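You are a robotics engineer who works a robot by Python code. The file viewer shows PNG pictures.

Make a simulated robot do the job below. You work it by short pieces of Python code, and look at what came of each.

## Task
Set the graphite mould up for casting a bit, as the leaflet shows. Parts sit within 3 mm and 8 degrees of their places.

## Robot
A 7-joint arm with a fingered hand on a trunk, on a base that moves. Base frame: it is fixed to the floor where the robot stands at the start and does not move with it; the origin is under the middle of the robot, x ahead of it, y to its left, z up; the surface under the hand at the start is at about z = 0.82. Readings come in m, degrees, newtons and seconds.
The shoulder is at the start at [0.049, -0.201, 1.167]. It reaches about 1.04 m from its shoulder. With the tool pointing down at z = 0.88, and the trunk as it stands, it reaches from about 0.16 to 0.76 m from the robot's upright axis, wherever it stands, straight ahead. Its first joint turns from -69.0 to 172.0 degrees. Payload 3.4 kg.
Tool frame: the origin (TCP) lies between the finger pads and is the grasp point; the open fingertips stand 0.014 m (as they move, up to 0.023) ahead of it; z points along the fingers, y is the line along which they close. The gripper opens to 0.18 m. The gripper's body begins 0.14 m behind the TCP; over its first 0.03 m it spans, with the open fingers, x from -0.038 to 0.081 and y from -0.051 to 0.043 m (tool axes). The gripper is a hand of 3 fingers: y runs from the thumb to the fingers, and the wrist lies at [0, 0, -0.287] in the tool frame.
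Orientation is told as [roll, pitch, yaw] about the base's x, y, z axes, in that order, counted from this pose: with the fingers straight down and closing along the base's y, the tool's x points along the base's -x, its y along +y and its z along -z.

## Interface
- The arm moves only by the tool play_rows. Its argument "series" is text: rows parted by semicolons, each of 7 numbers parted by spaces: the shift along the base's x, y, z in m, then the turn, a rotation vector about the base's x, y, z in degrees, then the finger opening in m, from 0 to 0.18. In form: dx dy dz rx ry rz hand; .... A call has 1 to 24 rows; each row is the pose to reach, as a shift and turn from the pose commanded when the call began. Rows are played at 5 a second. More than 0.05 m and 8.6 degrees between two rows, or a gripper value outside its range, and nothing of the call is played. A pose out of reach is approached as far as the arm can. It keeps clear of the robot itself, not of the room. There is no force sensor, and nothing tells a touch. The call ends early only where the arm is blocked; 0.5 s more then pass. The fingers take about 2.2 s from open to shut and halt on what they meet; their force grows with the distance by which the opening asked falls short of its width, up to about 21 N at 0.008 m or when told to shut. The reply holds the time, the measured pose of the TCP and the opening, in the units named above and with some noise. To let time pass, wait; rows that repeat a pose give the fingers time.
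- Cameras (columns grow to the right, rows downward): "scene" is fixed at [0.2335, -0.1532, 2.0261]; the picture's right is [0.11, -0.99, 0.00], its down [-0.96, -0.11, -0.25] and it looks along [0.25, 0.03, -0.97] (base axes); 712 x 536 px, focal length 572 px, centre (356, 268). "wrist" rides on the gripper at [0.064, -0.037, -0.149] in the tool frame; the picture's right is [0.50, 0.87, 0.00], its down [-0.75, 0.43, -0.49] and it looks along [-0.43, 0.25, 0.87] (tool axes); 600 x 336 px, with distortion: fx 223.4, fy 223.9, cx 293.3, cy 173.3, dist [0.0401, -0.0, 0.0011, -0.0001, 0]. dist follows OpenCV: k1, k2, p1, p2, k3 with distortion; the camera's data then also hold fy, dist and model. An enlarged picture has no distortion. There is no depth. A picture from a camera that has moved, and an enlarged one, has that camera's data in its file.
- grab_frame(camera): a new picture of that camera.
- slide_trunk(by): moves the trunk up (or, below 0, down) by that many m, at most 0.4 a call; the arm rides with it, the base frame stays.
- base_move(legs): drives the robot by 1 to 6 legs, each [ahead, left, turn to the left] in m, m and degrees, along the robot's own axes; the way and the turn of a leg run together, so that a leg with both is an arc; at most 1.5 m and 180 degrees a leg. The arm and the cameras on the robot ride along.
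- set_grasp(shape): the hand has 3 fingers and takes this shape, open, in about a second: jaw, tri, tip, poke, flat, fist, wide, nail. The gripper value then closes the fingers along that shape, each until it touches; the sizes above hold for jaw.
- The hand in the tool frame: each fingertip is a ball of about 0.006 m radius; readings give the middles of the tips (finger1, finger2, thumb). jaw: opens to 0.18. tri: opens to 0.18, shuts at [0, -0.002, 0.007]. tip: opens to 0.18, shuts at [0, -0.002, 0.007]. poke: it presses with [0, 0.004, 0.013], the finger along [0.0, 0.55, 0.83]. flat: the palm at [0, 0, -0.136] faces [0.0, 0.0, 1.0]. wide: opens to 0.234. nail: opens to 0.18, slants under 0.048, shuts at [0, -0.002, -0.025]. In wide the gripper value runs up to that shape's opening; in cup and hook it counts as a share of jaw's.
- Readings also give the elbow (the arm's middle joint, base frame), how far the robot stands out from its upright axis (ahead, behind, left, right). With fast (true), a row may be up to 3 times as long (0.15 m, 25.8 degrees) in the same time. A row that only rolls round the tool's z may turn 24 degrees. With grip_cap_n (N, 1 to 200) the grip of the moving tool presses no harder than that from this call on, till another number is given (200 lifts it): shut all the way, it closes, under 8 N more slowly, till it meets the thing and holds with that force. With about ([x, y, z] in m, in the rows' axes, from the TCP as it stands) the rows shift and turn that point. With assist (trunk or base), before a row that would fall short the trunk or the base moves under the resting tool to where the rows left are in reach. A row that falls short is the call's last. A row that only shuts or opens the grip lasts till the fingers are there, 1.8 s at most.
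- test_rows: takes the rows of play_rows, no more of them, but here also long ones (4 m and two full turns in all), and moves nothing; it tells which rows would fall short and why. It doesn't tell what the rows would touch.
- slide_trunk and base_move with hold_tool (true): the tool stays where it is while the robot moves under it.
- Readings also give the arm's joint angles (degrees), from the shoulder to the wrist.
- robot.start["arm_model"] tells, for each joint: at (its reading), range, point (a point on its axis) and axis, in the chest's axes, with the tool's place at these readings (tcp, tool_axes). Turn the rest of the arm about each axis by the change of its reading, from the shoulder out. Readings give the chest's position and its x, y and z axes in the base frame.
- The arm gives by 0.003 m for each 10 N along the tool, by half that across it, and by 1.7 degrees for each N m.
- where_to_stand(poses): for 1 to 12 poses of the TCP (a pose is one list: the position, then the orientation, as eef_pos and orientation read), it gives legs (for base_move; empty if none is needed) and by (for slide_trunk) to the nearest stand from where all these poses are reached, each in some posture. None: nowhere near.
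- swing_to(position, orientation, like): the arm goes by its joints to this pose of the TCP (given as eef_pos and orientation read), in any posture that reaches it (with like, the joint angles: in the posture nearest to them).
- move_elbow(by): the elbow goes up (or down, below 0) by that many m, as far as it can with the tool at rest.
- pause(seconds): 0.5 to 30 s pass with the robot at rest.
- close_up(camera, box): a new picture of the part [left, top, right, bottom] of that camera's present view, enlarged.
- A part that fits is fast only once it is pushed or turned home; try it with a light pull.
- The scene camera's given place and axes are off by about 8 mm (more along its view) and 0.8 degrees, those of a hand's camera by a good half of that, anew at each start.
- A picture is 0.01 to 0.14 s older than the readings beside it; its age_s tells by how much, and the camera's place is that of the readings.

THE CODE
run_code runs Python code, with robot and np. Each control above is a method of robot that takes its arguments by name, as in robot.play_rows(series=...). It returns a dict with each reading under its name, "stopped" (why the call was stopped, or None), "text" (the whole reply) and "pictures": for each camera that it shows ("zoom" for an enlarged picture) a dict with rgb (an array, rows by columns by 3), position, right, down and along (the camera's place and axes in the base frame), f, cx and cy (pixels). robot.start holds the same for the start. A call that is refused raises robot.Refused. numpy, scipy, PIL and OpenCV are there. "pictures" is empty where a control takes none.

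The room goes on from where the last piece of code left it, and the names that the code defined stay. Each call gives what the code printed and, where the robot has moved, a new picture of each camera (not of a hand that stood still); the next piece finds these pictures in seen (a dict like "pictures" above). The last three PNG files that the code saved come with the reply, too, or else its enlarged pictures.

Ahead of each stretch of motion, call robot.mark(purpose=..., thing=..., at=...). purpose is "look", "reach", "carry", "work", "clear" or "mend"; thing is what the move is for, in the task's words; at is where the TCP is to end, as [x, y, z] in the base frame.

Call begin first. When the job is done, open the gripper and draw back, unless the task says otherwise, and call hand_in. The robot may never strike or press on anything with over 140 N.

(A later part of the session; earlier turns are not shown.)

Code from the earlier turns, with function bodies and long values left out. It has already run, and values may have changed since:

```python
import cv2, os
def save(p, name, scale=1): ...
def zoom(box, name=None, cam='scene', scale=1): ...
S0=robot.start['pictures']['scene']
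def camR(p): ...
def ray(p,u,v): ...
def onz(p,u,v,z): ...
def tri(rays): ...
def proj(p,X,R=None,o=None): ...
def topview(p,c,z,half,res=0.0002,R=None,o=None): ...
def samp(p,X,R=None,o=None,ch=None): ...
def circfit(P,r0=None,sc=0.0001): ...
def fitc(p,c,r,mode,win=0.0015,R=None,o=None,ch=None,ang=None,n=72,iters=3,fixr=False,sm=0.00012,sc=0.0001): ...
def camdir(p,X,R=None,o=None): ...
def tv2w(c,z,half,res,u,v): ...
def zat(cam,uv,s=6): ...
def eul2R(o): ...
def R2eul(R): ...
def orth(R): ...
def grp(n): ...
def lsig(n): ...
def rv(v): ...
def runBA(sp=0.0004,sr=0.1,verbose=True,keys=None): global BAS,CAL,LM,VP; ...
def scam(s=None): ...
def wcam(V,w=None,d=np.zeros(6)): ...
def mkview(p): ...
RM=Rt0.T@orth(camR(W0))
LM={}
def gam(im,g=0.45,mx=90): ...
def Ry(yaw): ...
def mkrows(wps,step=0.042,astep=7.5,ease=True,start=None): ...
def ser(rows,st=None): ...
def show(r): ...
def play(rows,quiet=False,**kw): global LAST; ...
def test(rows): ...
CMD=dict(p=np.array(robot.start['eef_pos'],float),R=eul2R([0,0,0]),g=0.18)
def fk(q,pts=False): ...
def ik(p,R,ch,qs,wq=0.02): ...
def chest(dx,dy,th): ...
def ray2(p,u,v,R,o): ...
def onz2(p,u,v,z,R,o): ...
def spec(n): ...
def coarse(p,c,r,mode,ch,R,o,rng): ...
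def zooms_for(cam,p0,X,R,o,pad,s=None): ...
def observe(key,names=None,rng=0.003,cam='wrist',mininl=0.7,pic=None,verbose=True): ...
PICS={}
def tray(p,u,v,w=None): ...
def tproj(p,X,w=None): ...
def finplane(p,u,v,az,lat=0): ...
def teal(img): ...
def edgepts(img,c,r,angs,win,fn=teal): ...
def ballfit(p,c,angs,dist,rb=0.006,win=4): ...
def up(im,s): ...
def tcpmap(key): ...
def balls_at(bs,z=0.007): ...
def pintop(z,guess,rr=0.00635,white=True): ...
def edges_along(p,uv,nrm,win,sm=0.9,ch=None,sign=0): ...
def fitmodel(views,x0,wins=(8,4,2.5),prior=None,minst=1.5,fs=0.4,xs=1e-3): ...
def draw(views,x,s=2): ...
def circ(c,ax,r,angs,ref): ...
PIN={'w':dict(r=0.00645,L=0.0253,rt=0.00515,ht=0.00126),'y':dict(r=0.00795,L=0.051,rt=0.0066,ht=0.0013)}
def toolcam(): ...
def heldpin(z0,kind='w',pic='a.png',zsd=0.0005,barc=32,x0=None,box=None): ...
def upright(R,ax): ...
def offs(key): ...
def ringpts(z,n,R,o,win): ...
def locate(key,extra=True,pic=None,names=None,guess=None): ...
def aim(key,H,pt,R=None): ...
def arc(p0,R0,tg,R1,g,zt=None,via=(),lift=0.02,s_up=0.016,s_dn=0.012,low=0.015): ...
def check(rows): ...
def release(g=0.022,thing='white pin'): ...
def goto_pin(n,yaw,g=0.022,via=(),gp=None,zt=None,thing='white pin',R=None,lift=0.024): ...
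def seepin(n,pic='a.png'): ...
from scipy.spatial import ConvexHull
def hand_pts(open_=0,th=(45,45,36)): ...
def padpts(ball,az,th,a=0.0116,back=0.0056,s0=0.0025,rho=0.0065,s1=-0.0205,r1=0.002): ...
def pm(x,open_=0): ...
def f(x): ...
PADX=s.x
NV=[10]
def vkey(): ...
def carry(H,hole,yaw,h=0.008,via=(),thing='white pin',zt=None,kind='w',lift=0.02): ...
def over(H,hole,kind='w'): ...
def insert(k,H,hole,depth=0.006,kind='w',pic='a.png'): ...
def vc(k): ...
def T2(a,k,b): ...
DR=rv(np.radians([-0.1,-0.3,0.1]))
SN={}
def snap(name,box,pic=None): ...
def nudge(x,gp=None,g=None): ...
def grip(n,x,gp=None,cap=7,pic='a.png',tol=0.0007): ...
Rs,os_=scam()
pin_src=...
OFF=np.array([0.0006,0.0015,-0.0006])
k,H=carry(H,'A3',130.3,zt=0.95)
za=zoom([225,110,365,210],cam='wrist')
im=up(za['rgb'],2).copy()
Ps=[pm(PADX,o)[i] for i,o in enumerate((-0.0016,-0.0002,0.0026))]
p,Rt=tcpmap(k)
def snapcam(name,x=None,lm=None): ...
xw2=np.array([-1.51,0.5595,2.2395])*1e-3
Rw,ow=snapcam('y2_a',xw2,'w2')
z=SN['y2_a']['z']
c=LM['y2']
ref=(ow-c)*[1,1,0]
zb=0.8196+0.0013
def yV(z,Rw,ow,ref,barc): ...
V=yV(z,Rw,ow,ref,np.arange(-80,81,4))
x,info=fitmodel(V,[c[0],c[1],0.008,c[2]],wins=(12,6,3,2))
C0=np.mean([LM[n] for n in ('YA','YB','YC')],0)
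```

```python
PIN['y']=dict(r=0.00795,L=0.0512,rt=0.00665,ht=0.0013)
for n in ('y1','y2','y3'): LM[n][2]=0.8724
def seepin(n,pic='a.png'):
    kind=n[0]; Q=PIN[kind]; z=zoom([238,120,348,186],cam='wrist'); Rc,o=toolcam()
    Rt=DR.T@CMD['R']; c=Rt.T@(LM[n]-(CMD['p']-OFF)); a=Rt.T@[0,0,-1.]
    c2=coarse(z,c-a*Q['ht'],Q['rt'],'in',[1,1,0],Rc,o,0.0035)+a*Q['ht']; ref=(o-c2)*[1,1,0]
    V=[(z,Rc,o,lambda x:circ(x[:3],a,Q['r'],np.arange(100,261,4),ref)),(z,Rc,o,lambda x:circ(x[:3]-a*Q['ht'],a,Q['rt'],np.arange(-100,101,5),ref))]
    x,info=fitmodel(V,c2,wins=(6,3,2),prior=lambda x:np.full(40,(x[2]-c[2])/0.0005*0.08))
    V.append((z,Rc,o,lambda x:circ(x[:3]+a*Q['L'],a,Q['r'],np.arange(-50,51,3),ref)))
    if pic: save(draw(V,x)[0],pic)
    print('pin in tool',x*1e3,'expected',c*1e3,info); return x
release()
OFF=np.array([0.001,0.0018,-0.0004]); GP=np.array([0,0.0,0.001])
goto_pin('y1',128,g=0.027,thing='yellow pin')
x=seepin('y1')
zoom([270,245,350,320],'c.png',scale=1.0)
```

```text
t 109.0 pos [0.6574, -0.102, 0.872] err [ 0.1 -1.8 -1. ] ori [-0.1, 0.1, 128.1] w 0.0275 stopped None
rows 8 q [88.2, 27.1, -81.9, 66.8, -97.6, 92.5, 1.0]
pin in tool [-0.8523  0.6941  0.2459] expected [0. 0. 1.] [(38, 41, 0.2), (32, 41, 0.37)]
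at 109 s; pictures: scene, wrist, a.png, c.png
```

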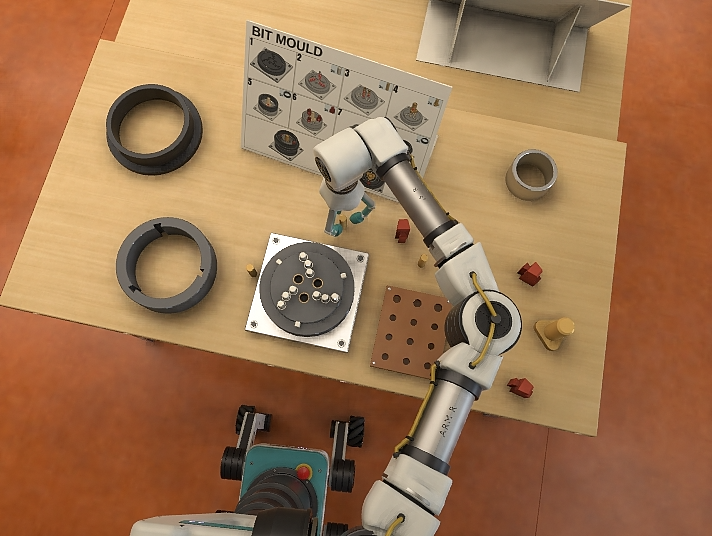

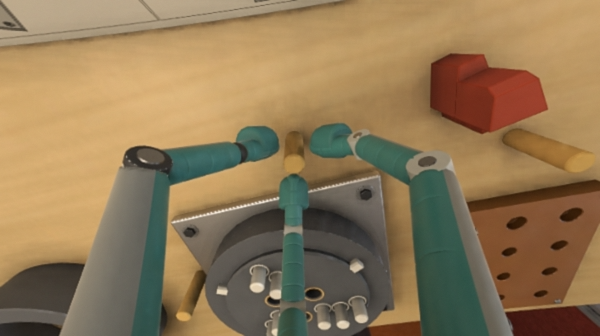

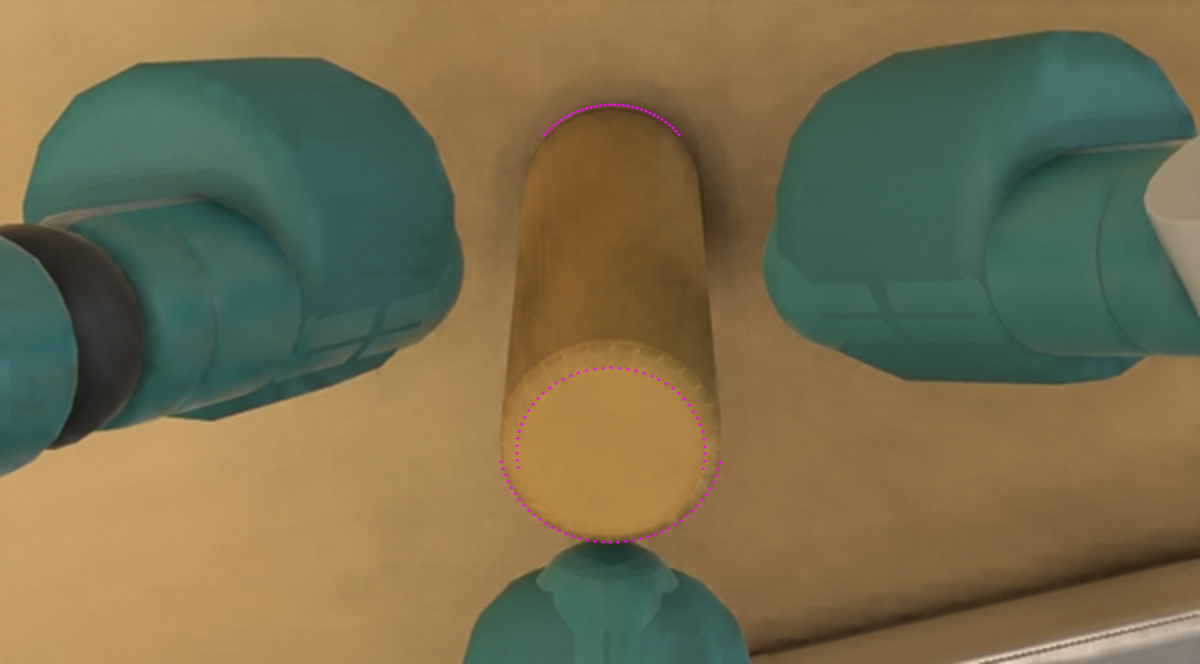

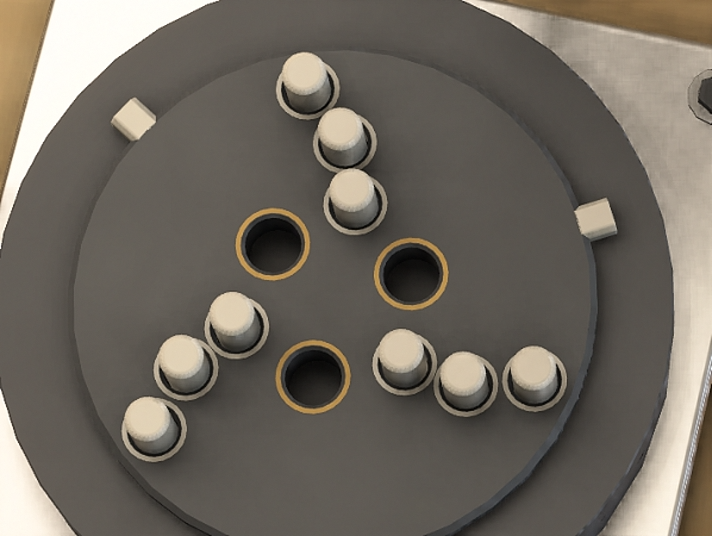

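```python
snap('r1_d',[420,40,570,145])
pin_src=pin_src.replace("box or [243,130,343,186]","box or ([243,130,343,186] if kind=='w' else [238,120,348,186])"); exec(pin_src)
H=grip('y1',x,gp=np.array([0,0,0.0004]))
```

```text
t 110.4 pos [0.6567, -0.101, 0.872] err [ 0.5 -1.  -1.1] ori [-0.2, 0.1, 128.1] w 0.0133 stopped None
[[0.0093, 0.0054, 0.0075], [-0.0103, 0.006, 0.0072], [-0.0002, -0.0129, 0.0068]]
held: top [-0.8306 -0.8776  0.0362] bottom [-0.1448 -0.8968 52.3317] tilt [ 0.7513 -0.021 ] [(39, 41, 0.18), (29, 33, 0.52), (39, 41, 0.1)]
at 110 s; pictures: scene, wrist, a.png
```

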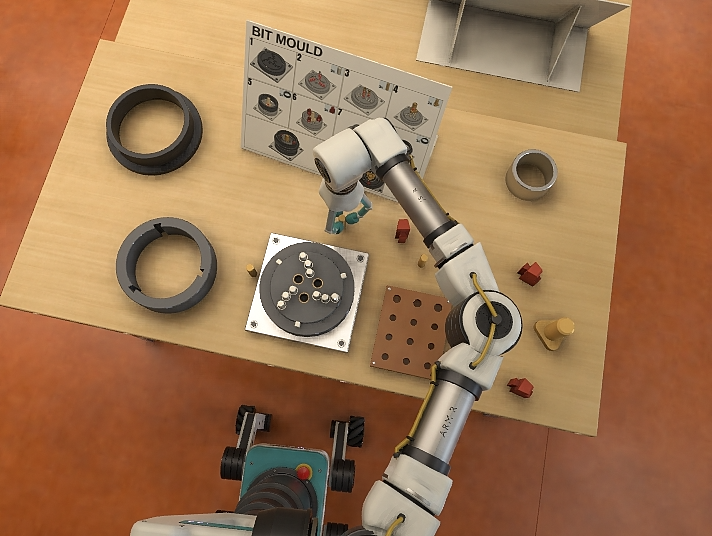

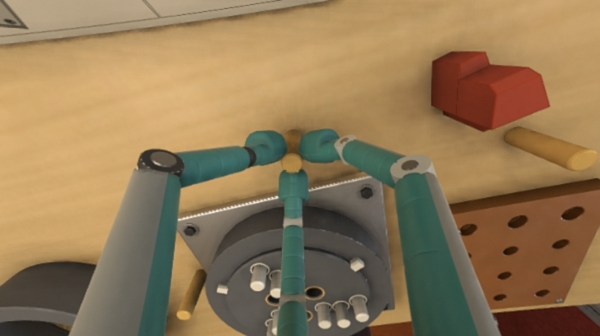

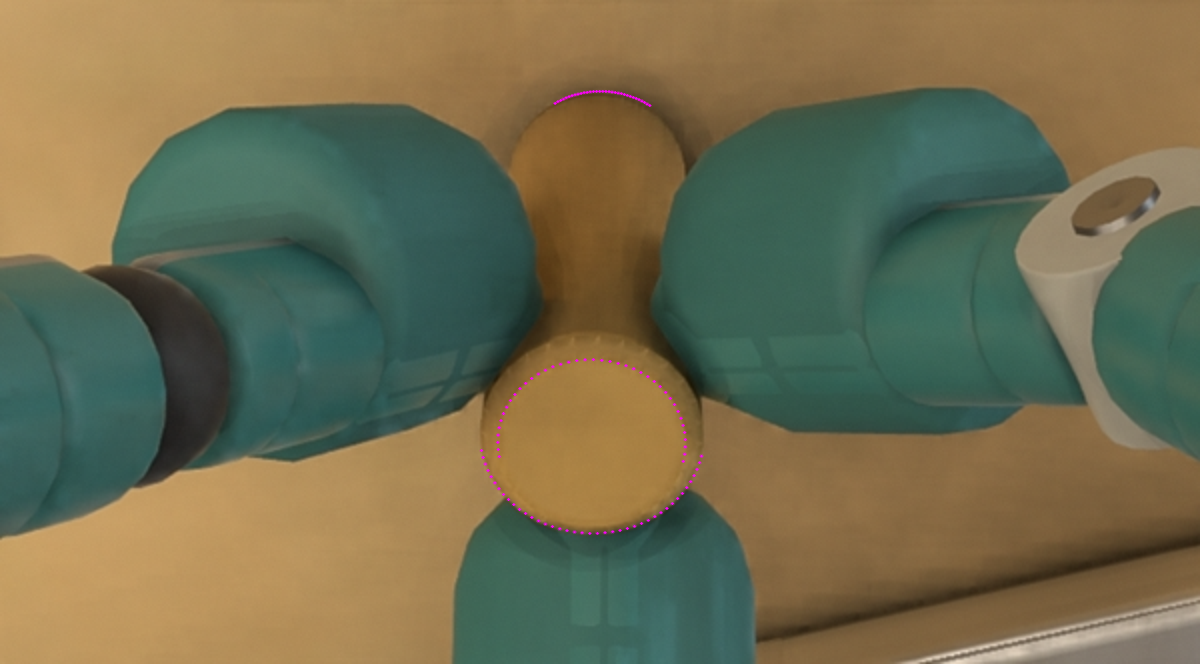

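```python
k,H=carry(H,'YC',130,zt=0.972,kind='y',thing='yellow pin',h=0.007)
```

```text
t 112.9 pos [0.5103, -0.0252, 0.9299] err [-2.6 -0.9 -0.7] ori [-0.2, -0.6, 130.2] w 0.0134 stopped None
rows 10 q [90.3, 28.7, -79.3, 95.1, -92.7, 98.6, 25.9]
locate v29 {'A3': 42, 'A2': 43, 'A1': 39, 'YC': 39, 'YA': 58, 'YB': 32, 'C2': 11, 'B2': 23, 'B3': 47} med 0.025 d [-2.2977 -0.808  -1.4597] [-0.0777  0.0042 -0.0606] sd [0.0701 0.0922 0.1154]
held: top [-0.9081 -1.0001  0.0774] bottom [-0.6156 -0.9612 52.3766] tilt [0.3204 0.0427] [(41, 41, 0.2), (33, 33, 0.05), (39, 41, 0.2)]
off [ 2.6137  1.0788 -0.3407] [0.045  0.0162 0.0978] bottom rel hole [-1.8787  0.5909  6.9982] axis [-0.0097  0.1438]
at 113 s; pictures: scene, wrist, a.png
```

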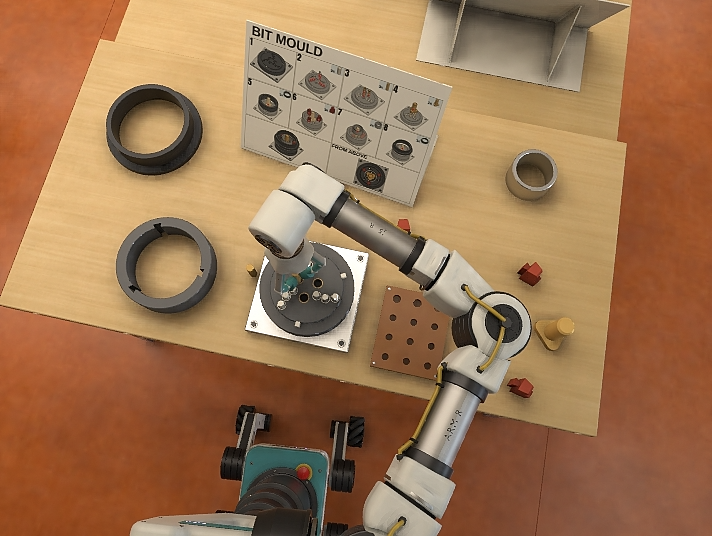

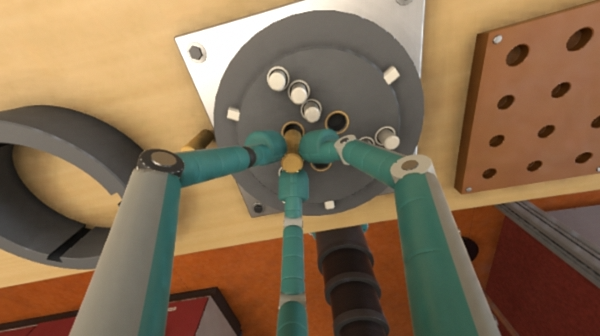

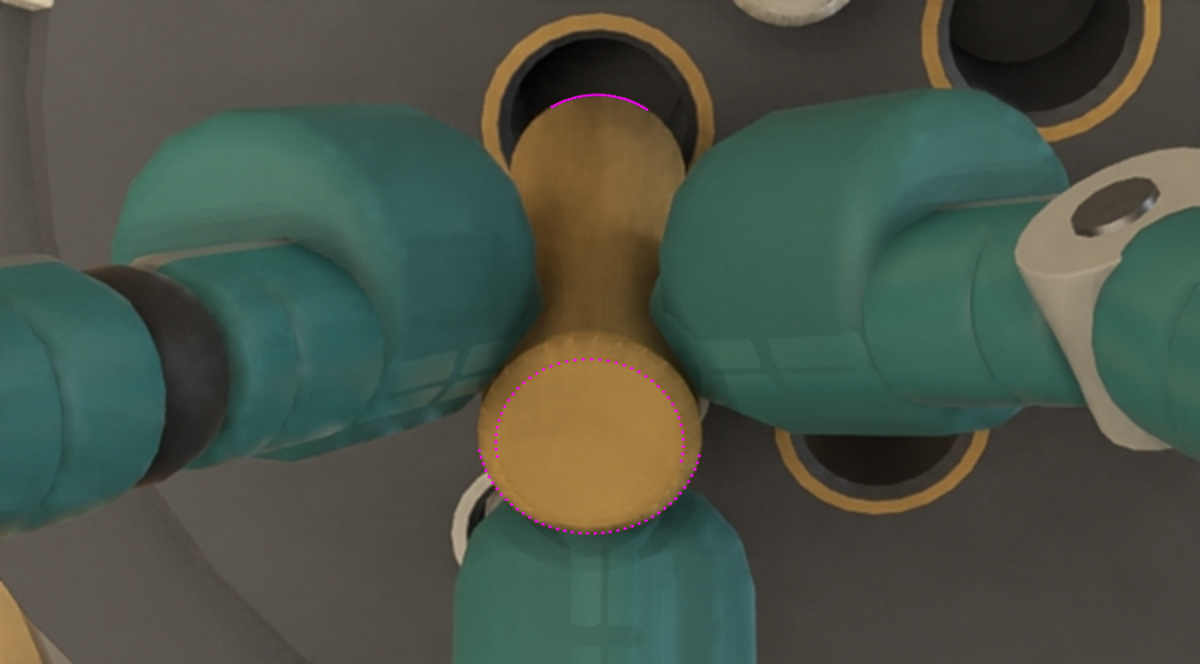

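```python
def bias(k):
    o=offs(k)[0]; return np.array([0.55*(0.001-o[0]),0.0003,0])
def insert(k,H,hole,depth=0.006,kind='w',pic='a.png'):
    p,Rt=tcpmap(k); tilt=np.degrees(np.linalg.norm((Rt@H['ax'])[:2]))
    tg,Rn=aim(k,H,LM[hole]+bias(k),None if tilt>1.2 else Rt); h0=(p+Rt@H['bot']-LM[hole])[2]
    hs=[h0-0.002,(h0-0.002)/2,0,-0.0025,-0.0055,-0.009,-depth]
    r=play([(tg+[0,0,h],Rn,0) for h in hs])
    k=vkey(); p,Rt=locate(k); z=zoom([225,110,365,200],pic,cam='wrist',scale=2)
    f=pintop(zoom([243,130,343,186],cam='wrist'),H['top'],PIN[kind]['r'],kind=='w')
    print('top in tool moved',(f['c']-H['top'])*1e3,'off',offs(k)[0]*1e3,'top rel hole',(p+Rt@f['c']-LM[hole])*1e3,'depth',round((LM[hole][2]-(p+Rt@H['bot'])[2])*1e3,1))
insert(k,H,'YC',depth=0.012,kind='y')
Pp=np.vstack(pm(PADX,0.007))
for yaw in (155,161,167,173,179):
    X=Pp@Ry(yaw).T+LM['y3']+[0,0,0.0005]; rr=np.linalg.norm(X[:,:2]-C0[:2],axis=1)-0.1
    print(yaw,np.maximum(rr,X[:,2]-0.867).min()*1e3)
print(LM['y3'],np.linalg.norm(LM['y3'][:2]-C0[:2]))
```

```text
t 114.8 pos [0.5142, -0.0256, 0.9126] err [ 0.3 -1.   1. ] ori [-0.1, -0.7, 130.2] w 0.0134 stopped None
locate v30 {'A3': 42, 'A2': 44, 'A1': 37, 'YC': 21, 'YA': 33, 'YB': 65, 'B1': 10, 'B3': 33, 'C3': 9} med 0.027 d [-2.0934 -0.3233 -0.6534] [-0.0281  0.0089 -0.0584] sd [0.0479 0.0522 0.1027]
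top in tool moved [ 0.0609 -0.0536  0.    ] off [ 0.8395  1.8513 -0.5907] top rel hole [ 0.9755 -0.616  40.5496] depth 11.7
155 -1.2460499782902257
161 0.6093149359666233
167 2.954409772823005
173 0.8968775298760778
179 -1.1225968984622803
[0.5259 0.0794 0.8724] 0.12621340922943705
at 115 s; pictures: scene, wrist, a.png
```

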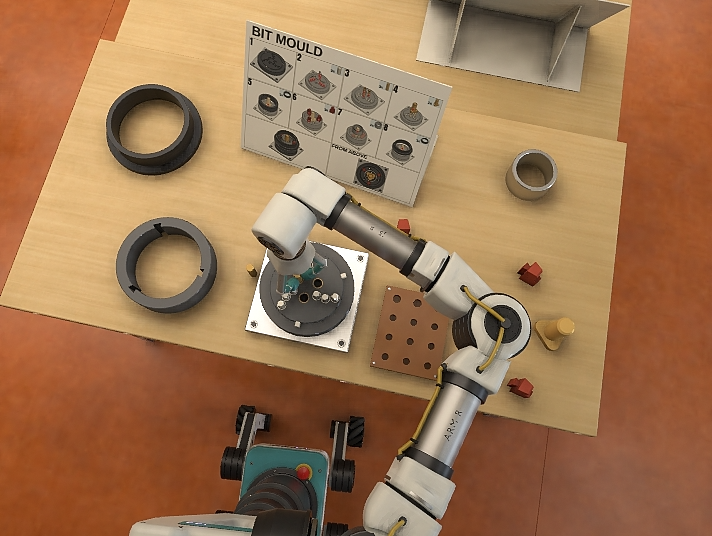

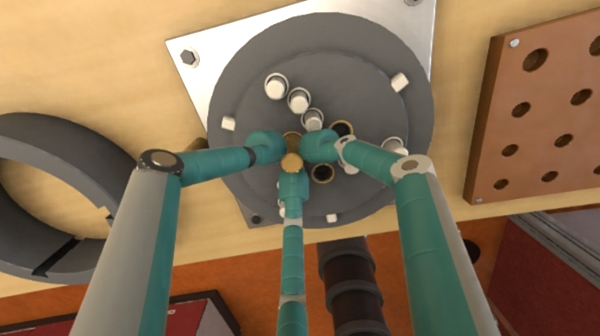

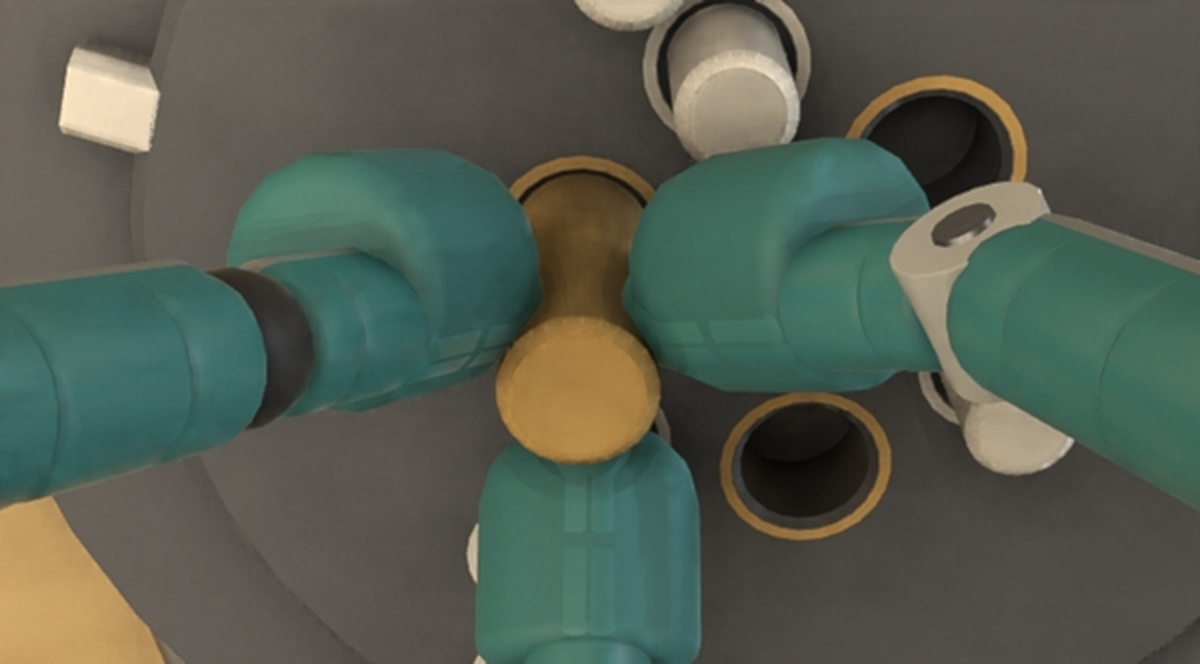

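```python
snap('ring_a',[0,100,190,290])
release(0.027,'yellow pin')
OFF=np.array([0.001,0.0025,-0.0004]); GP=np.array([0,-0.0003,0.001])
goto_pin('y3',167,g=0.027,thing='yellow pin',zt=0.95)
x=seepin('y3')
```

```text
t 118.8 pos [0.5264, 0.0818, 0.8738] err [-0.4  0.2  0.8] ori [0.0, 0.0, 167.0] w 0.0276 stopped None
rows 11 q [87.8, 13.2, -84.4, 82.0, -97.1, 93.1, -8.8]
pin in tool [0.0203 1.4297 2.3623] expected [ 0.  -0.3  1. ] [(34, 41, 0.43), (34, 41, 0.43)]
at 119 s; pictures: scene, wrist, a.png
```

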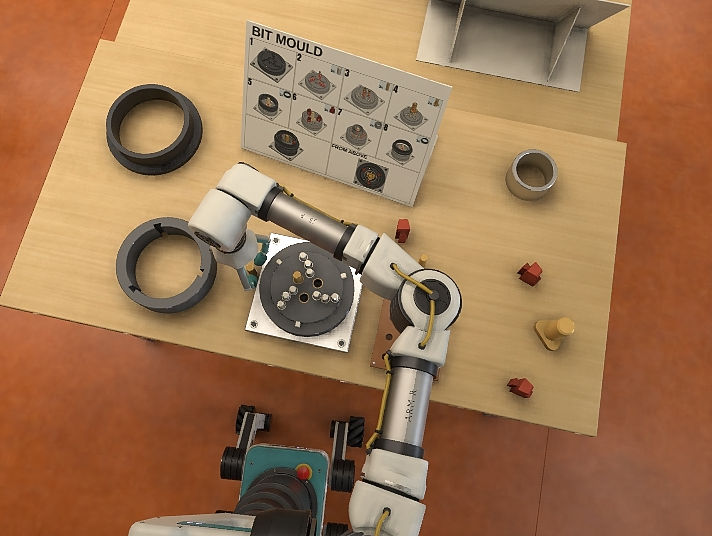

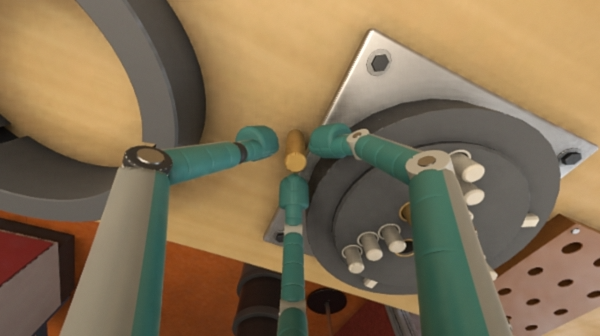

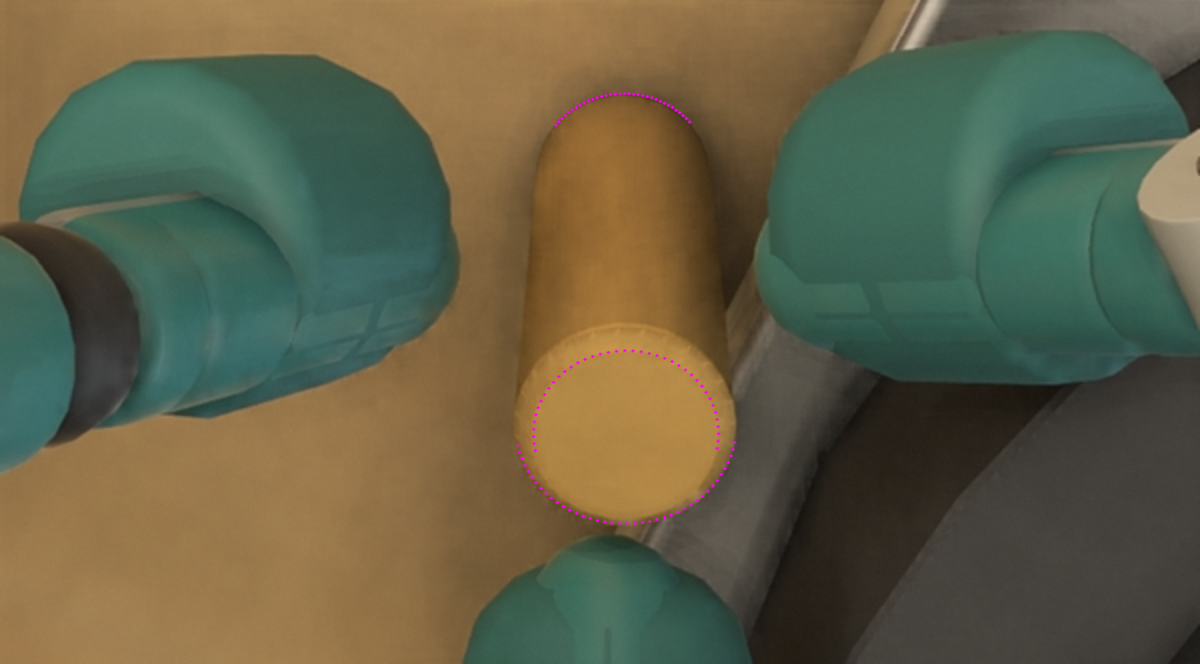

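```python
kk=vkey(); p,Rt=locate(kk); c=Rt.T@(LM['y3']-p); print('by mould',c*1e3)
snap('ring_b',[0,0,215,225])
Rc,o=toolcam(); x=o+(x-o)*((c[2]+x[2])/2-o[2])/(x[2]-o[2]); print(x)
H=grip('y3',x,gp=np.array([0,0.0001,x[2]]))
OFFM=np.array([0.001,0.0014,-0.0004])
k,H=carry(H,'YB',168,zt=0.976,kind='y',thing='yellow pin',h=0.007)
```

```text
locate v31 {'A3': 24, 'YC': 26, 'C1': 45, 'YB': 27, 'C2': 45, 'C3': 48} med 0.05 d [-2.387  -1.9976  0.2695] [ 0.1235 -0.0393  0.0075] sd [0.1078 0.0809 0.1561]
by mould [0.2699 1.5386 1.611 ]
[0.0002 0.0013 0.002 ]
t 120.3 pos [0.5261, 0.0805, 0.8719] err [-0.6  0.2 -1.1] ori [0.0, 0.0, 167.0] w 0.0148 stopped None
[[0.0095, 0.0062, 0.0063], [-0.0113, 0.006, 0.007], [-0.0002, -0.0109, 0.0068]]
held: top [-1.3246  0.7193  1.497 ] bottom [-0.2939 -0.0826 53.7807] tilt [ 1.1291 -0.8785] [(36, 41, 0.59), (32, 33, 0.02), (37, 41, 0.34)]
t 122.7 pos [0.4742, -0.0404, 0.933] err [-2.6 -1.1  1. ] ori [0.8, -0.8, 167.9] w 0.0151 stopped None
rows 9 q [93.8, 31.7, -84.0, 101.8, -88.9, 96.7, -7.9]
locate v32 {'A3': 40, 'A2': 42, 'A1': 42, 'YC': 40, 'YA': 72, 'C1': 44, 'B1': 12, 'YB': 38, 'C2': 38, 'C3': 20} med 0.049 d [-3.1552 -1.5601 -0.6154] [ 0.1046  0.029  -0.0436] sd [0.0917 0.1208 0.0953]
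held: top [-0.7107  1.0511  1.3991] bottom [-0.2817 -0.7729 53.6655] tilt [ 0.47   -1.9982] [(41, 41, 0.21), (33, 33, 0.05), (33, 41, 0.59)]
off [ 1.849   1.5505 -1.4086] [-0.1387  0.1364  0.2291] bottom rel hole [-0.2819  0.5614  8.1047] axis [0.0274 1.2708]
at 123 s; pictures: scene, wrist, a.png
```

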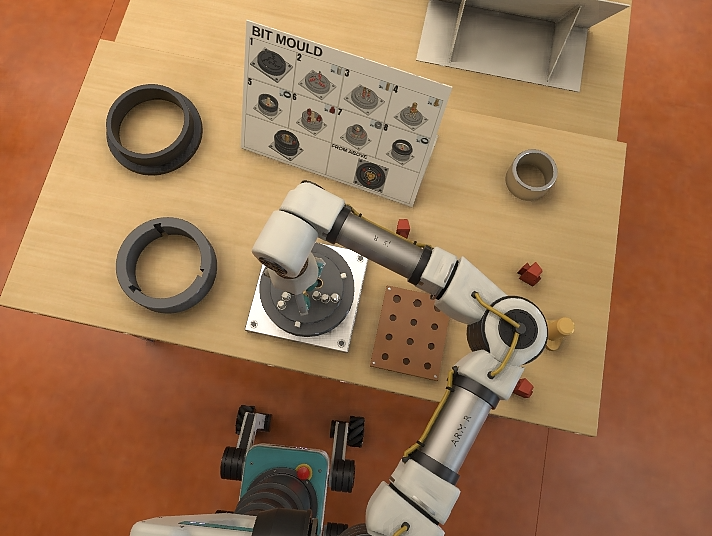

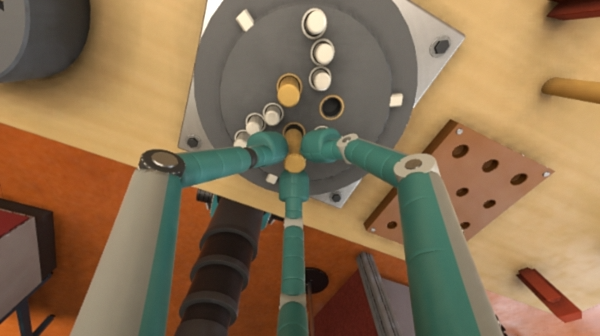

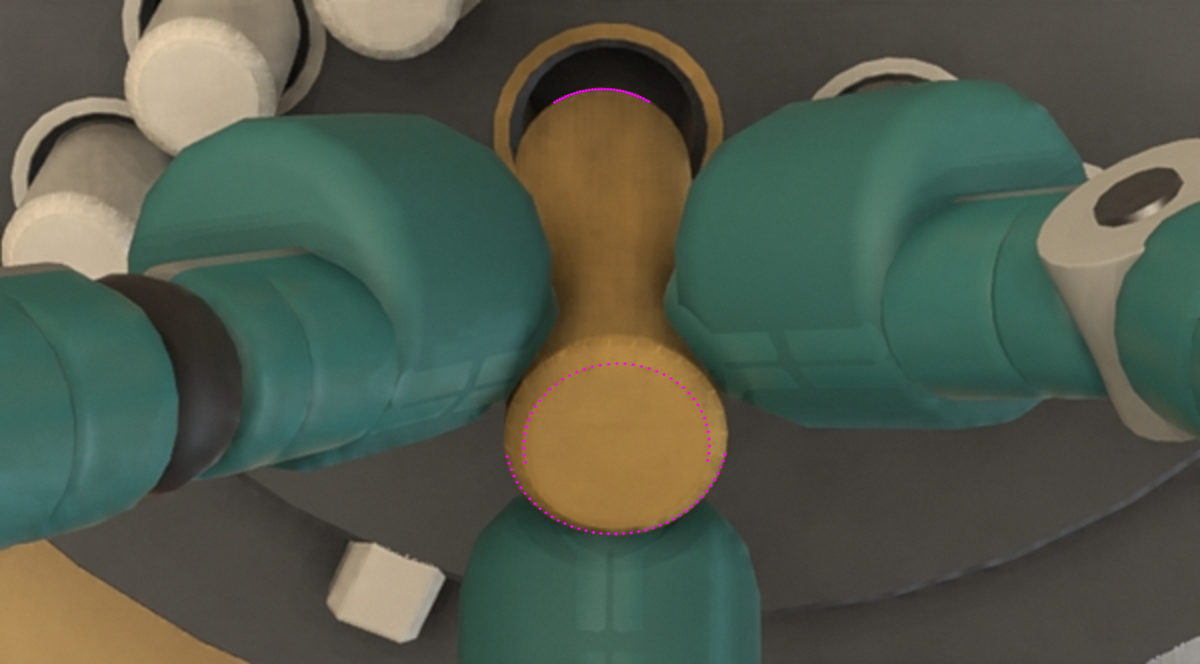

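```python
insert(k,H,'YB',depth=0.012,kind='y')
```

```text
t 124.5 pos [0.4769, -0.0394, 0.9122] err [ 0.3 -1.1  0.3] ori [2.1, -0.4, 167.9] w 0.0152 stopped None
locate v33 {'A3': 43, 'A2': 42, 'A1': 42, 'YC': 41, 'YB': 22, 'YA': 72, 'C1': 44, 'C2': 30, 'C3': 19} med 0.026 d [-2.9996 -1.1993 -0.45  ] [0.2046 0.0405 0.0315] sd [0.0675 0.0932 0.0896]
top in tool moved [ 0.0625 -0.3325  0.    ] off [ 0.9978  1.5857 -1.3776] top rel hole [ 0.5182  0.5766 40.255 ] depth 12.0
at 125 s; pictures: scene, wrist, a.png
```

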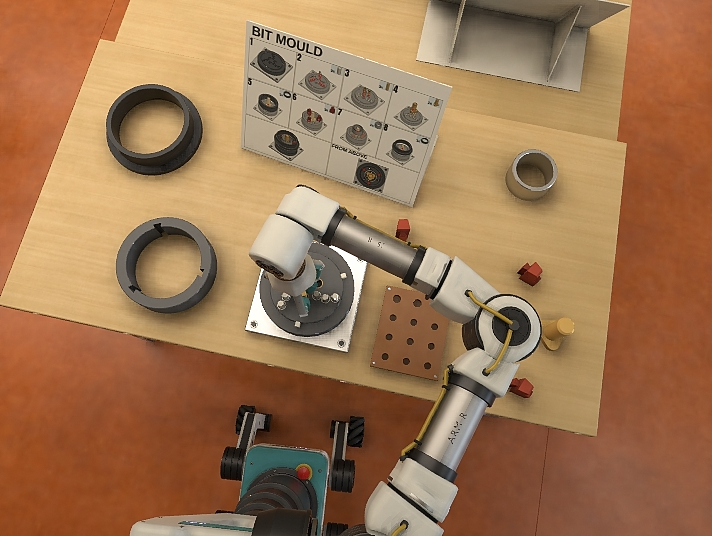

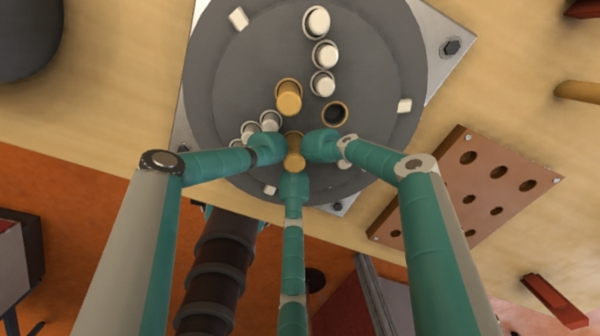

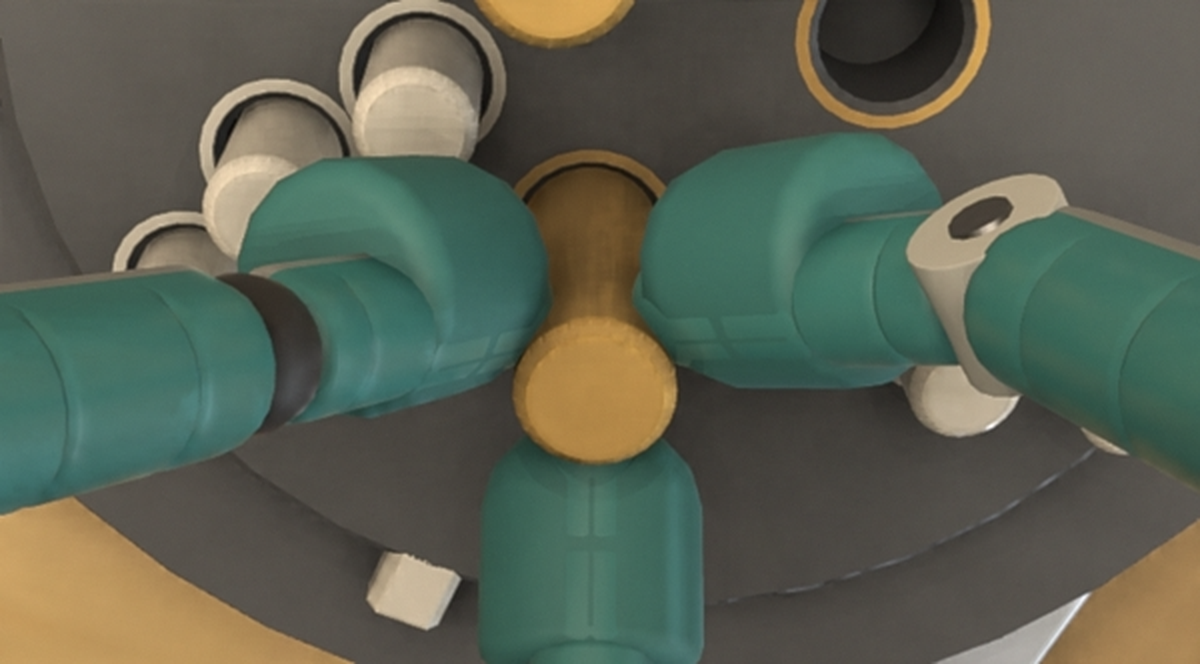

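```python
release(0.027,'yellow pin')
OFF=np.array([0.001,0.0012,-0.0007]); GP=np.array([0,0,0.0012])
goto_pin('y2',148,g=0.027,thing='yellow pin',zt=0.95)
x=seepin('y2')
zoom([270,245,350,320],'c.png',scale=1.0)
```

```text
t 128.5 pos [0.5852, -0.2816, 0.873] err [-2.4 -0.6  0.1] ori [-0.1, 0.0, 148.2] w 0.0262 stopped None
rows 12 q [88.4, 53.3, -84.2, 85.0, -94.1, 90.6, -26.6]
pin in tool [ 1.5105 -0.7418  0.811 ] expected [ 0.  -0.   1.2] [(36, 41, 0.32), (22, 41, 0.88)]
at 129 s; pictures: scene, wrist, a.png, c.png
```

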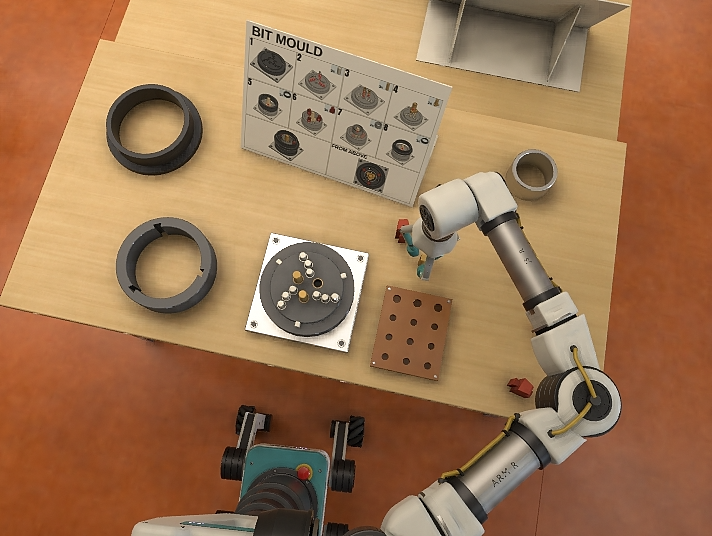

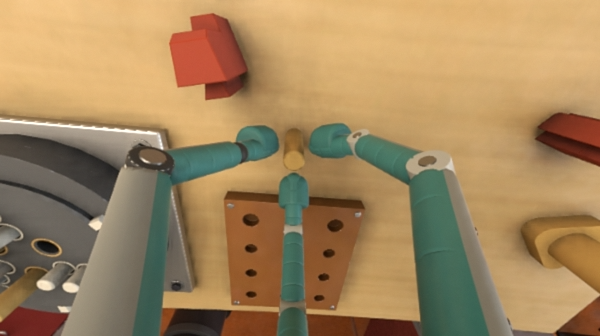

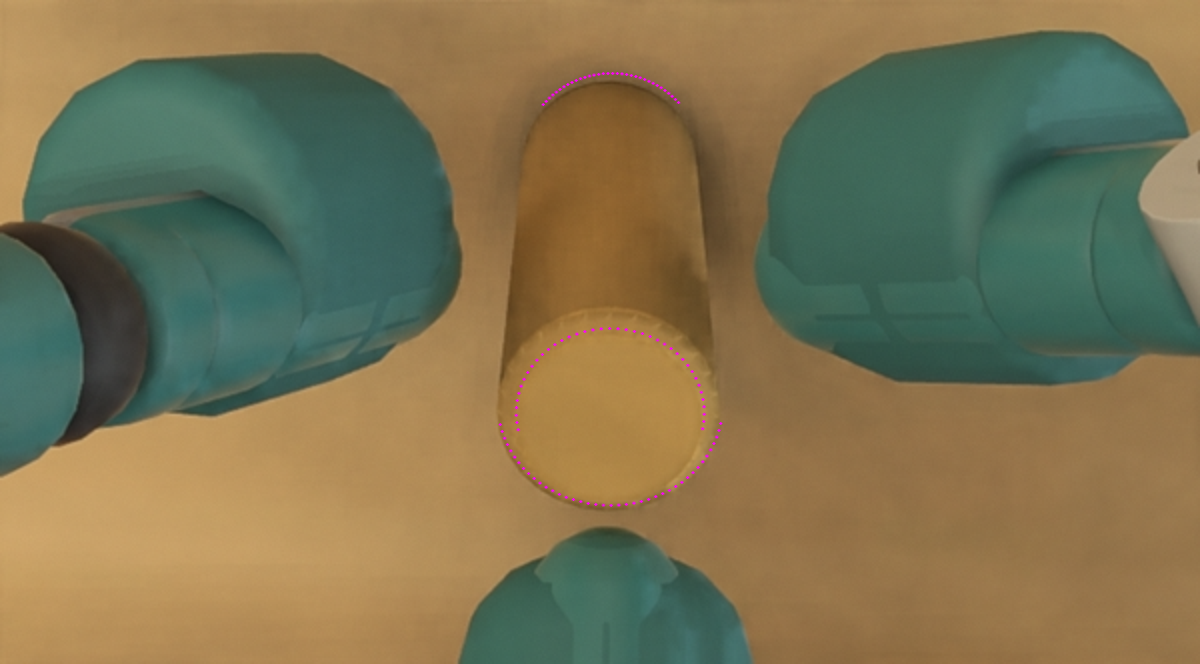

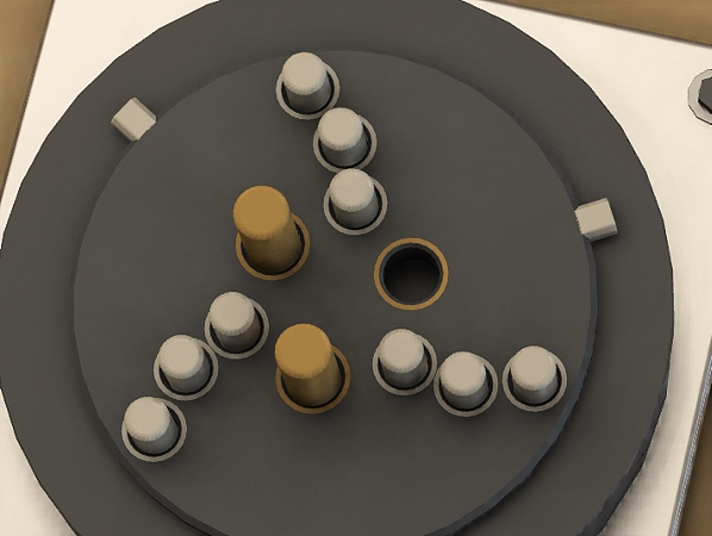

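```python
snap('r1_e',[130,5,300,105],'b.png'); snap('core_b',[490,200,600,300]); snap('r2_b',[500,105,600,170])
k5=vkey(); observe(k5,[n for n in LM if grp(n)=='r'],rng=0.003,verbose=False); xy2=x.copy()
H=grip('y2',x*[0.8,0.8,1],gp=np.array([0,0.0,x[2]]))
k,H=carry(H,'YA',144,zt=0.976,kind='y',thing='yellow pin',h=0.007)
```

```text
t 129.7 pos [0.5882, -0.2823, 0.8733] err [-0.7 -1.1  0.4] ori [-0.1, 0.0, 148.2] w 0.0115 stopped None
[[0.0112, 0.0069, 0.0077], [-0.0106, 0.0065, 0.0072], [0.0003, -0.0108, 0.0072]]
held: top [0.0697 0.8998 0.4116] bottom [-0.5126 -0.3828 52.6926] tilt [-0.6379 -1.4051] [(37, 41, 0.19), (33, 33, 0.09), (39, 41, 0.2)]
t 132.7 pos [0.5081, -0.0642, 0.9319] err [-1.1 -0.7  1. ] ori [1.1, 0.9, 144.2] w 0.0127 stopped None
rows 12 q [93.3, 33.4, -83.9, 97.5, -90.9, 97.0, 9.8]
locate v35 {'A3': 44, 'A2': 44, 'A1': 40, 'YC': 32, 'YA': 37, 'YB': 14, 'C2': 9, 'C3': 29} med 0.049 d [-3.0839 -0.3828  0.6846] [ 0.0217  0.0428 -0.0082] sd [0.0875 0.0855 0.1579]
held: top [-0.22    1.6226  0.3768] bottom [-0.7424 -0.3418 52.6372] tilt [-0.5723 -2.152 ] [(41, 41, 0.17), (33, 33, 0.0), (32, 41, 0.25)]
off [ 0.8866  1.5696 -1.4996] [-0.1255  0.0914 -0.0302] bottom rel hole [ 0.2649 -0.044   8.1496] axis [0.8823 0.5931]
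at 133 s; pictures: scene, wrist, b.png, a.png
```

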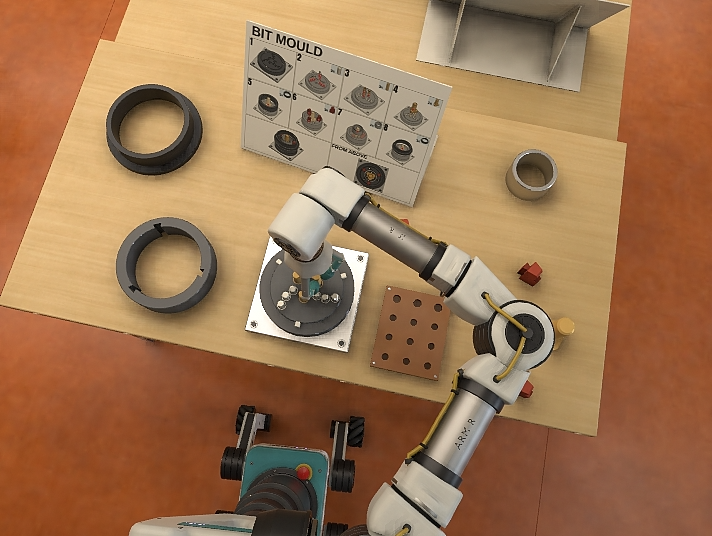

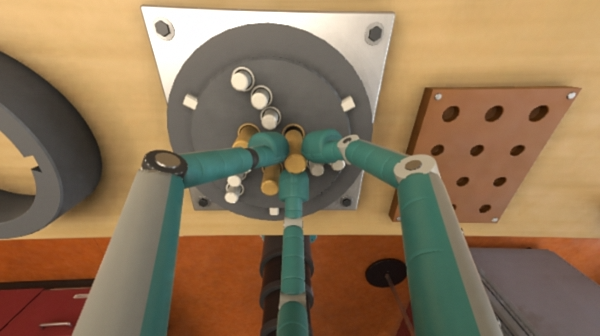

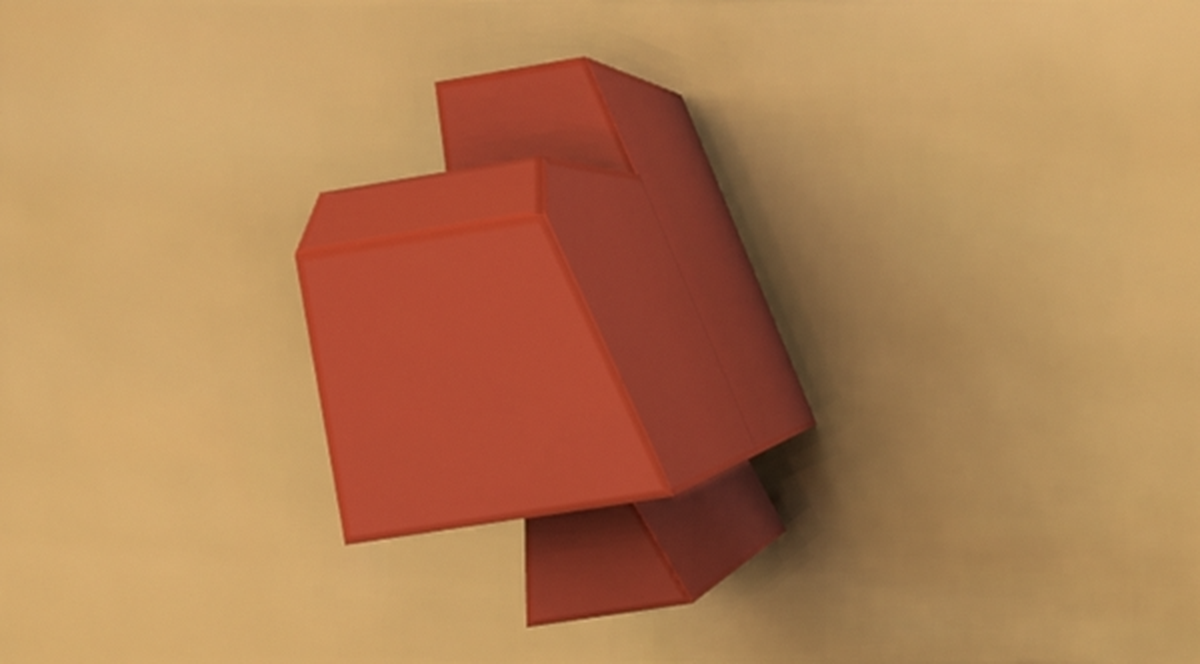

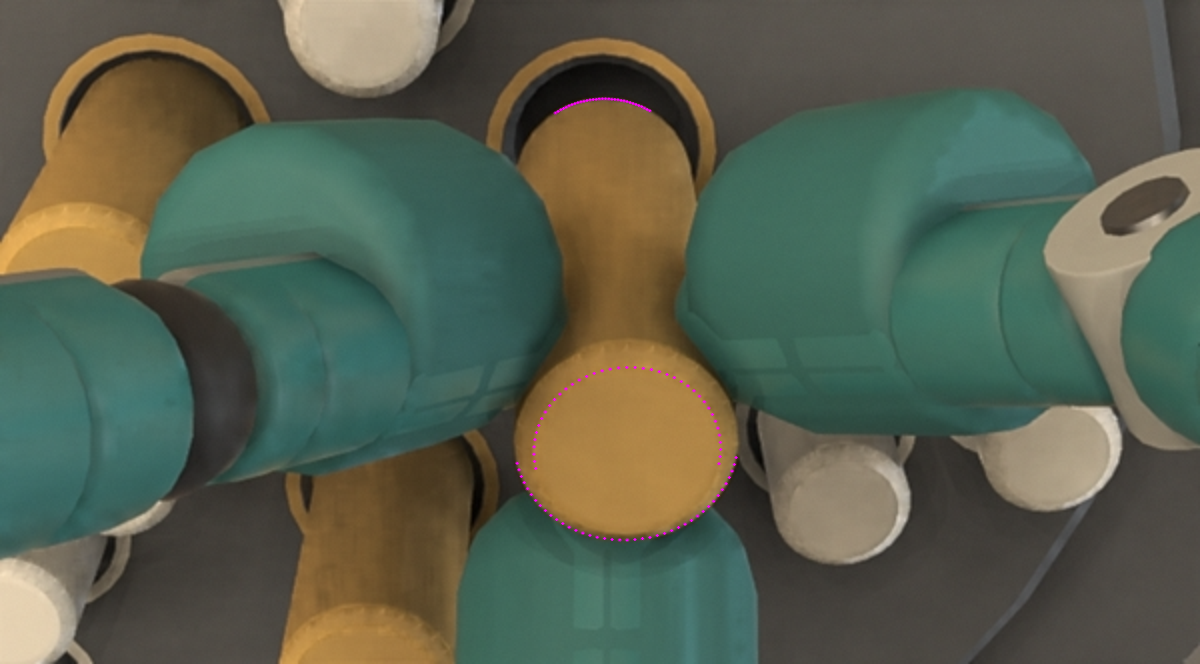

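```python
insert(k,H,'YA',depth=0.0105,kind='y')
kb='v%d'%NV[0]; Rw,ow=vc(kb); tiles=[]; BZ={}
for i,uv in enumerate([(275.5,240),(360,257.5),(341,343),(254,324.5)]):
    c=onz2(S0,*uv,0.8315,Rs,os_); zs=zat('scene',uv); zw=zat('wrist',proj(PICS[kb],c,Rw,ow)[0]); BZ[i]=(c,zs,zw)
    tiles.append(np.vstack([topview(zs,c,0.8315,0.015,0.0001,Rs,os_),topview(zw,c,0.8315,0.015,0.0001,Rw,ow)]))
save(np.hstack(tiles),'b.png')
```

```text
t 134.4 pos [0.509, -0.0639, 0.9138] err [-0.  -0.7  1.5] ori [1.0, 0.9, 144.2] w 0.0125 stopped None
locate v36 {'A3': 45, 'A2': 44, 'A1': 39, 'YC': 25, 'YA': 22, 'C1': 12, 'B2': 35, 'B3': 18, 'C2': 15, 'C3': 27, 'YB': 33} med 0.047 d [-3.2752 -0.1966  0.3679] [0.03   0.0725 0.0808] sd [0.0664 0.0582 0.0995]
top in tool moved [ 0.1201 -0.4812  0.    ] off [ 0.1684  1.5912 -1.4832] top rel hole [ 0.3549  0.0564 41.7663] depth 10.5
at 134 s; pictures: scene, wrist, a.png, b.png
```

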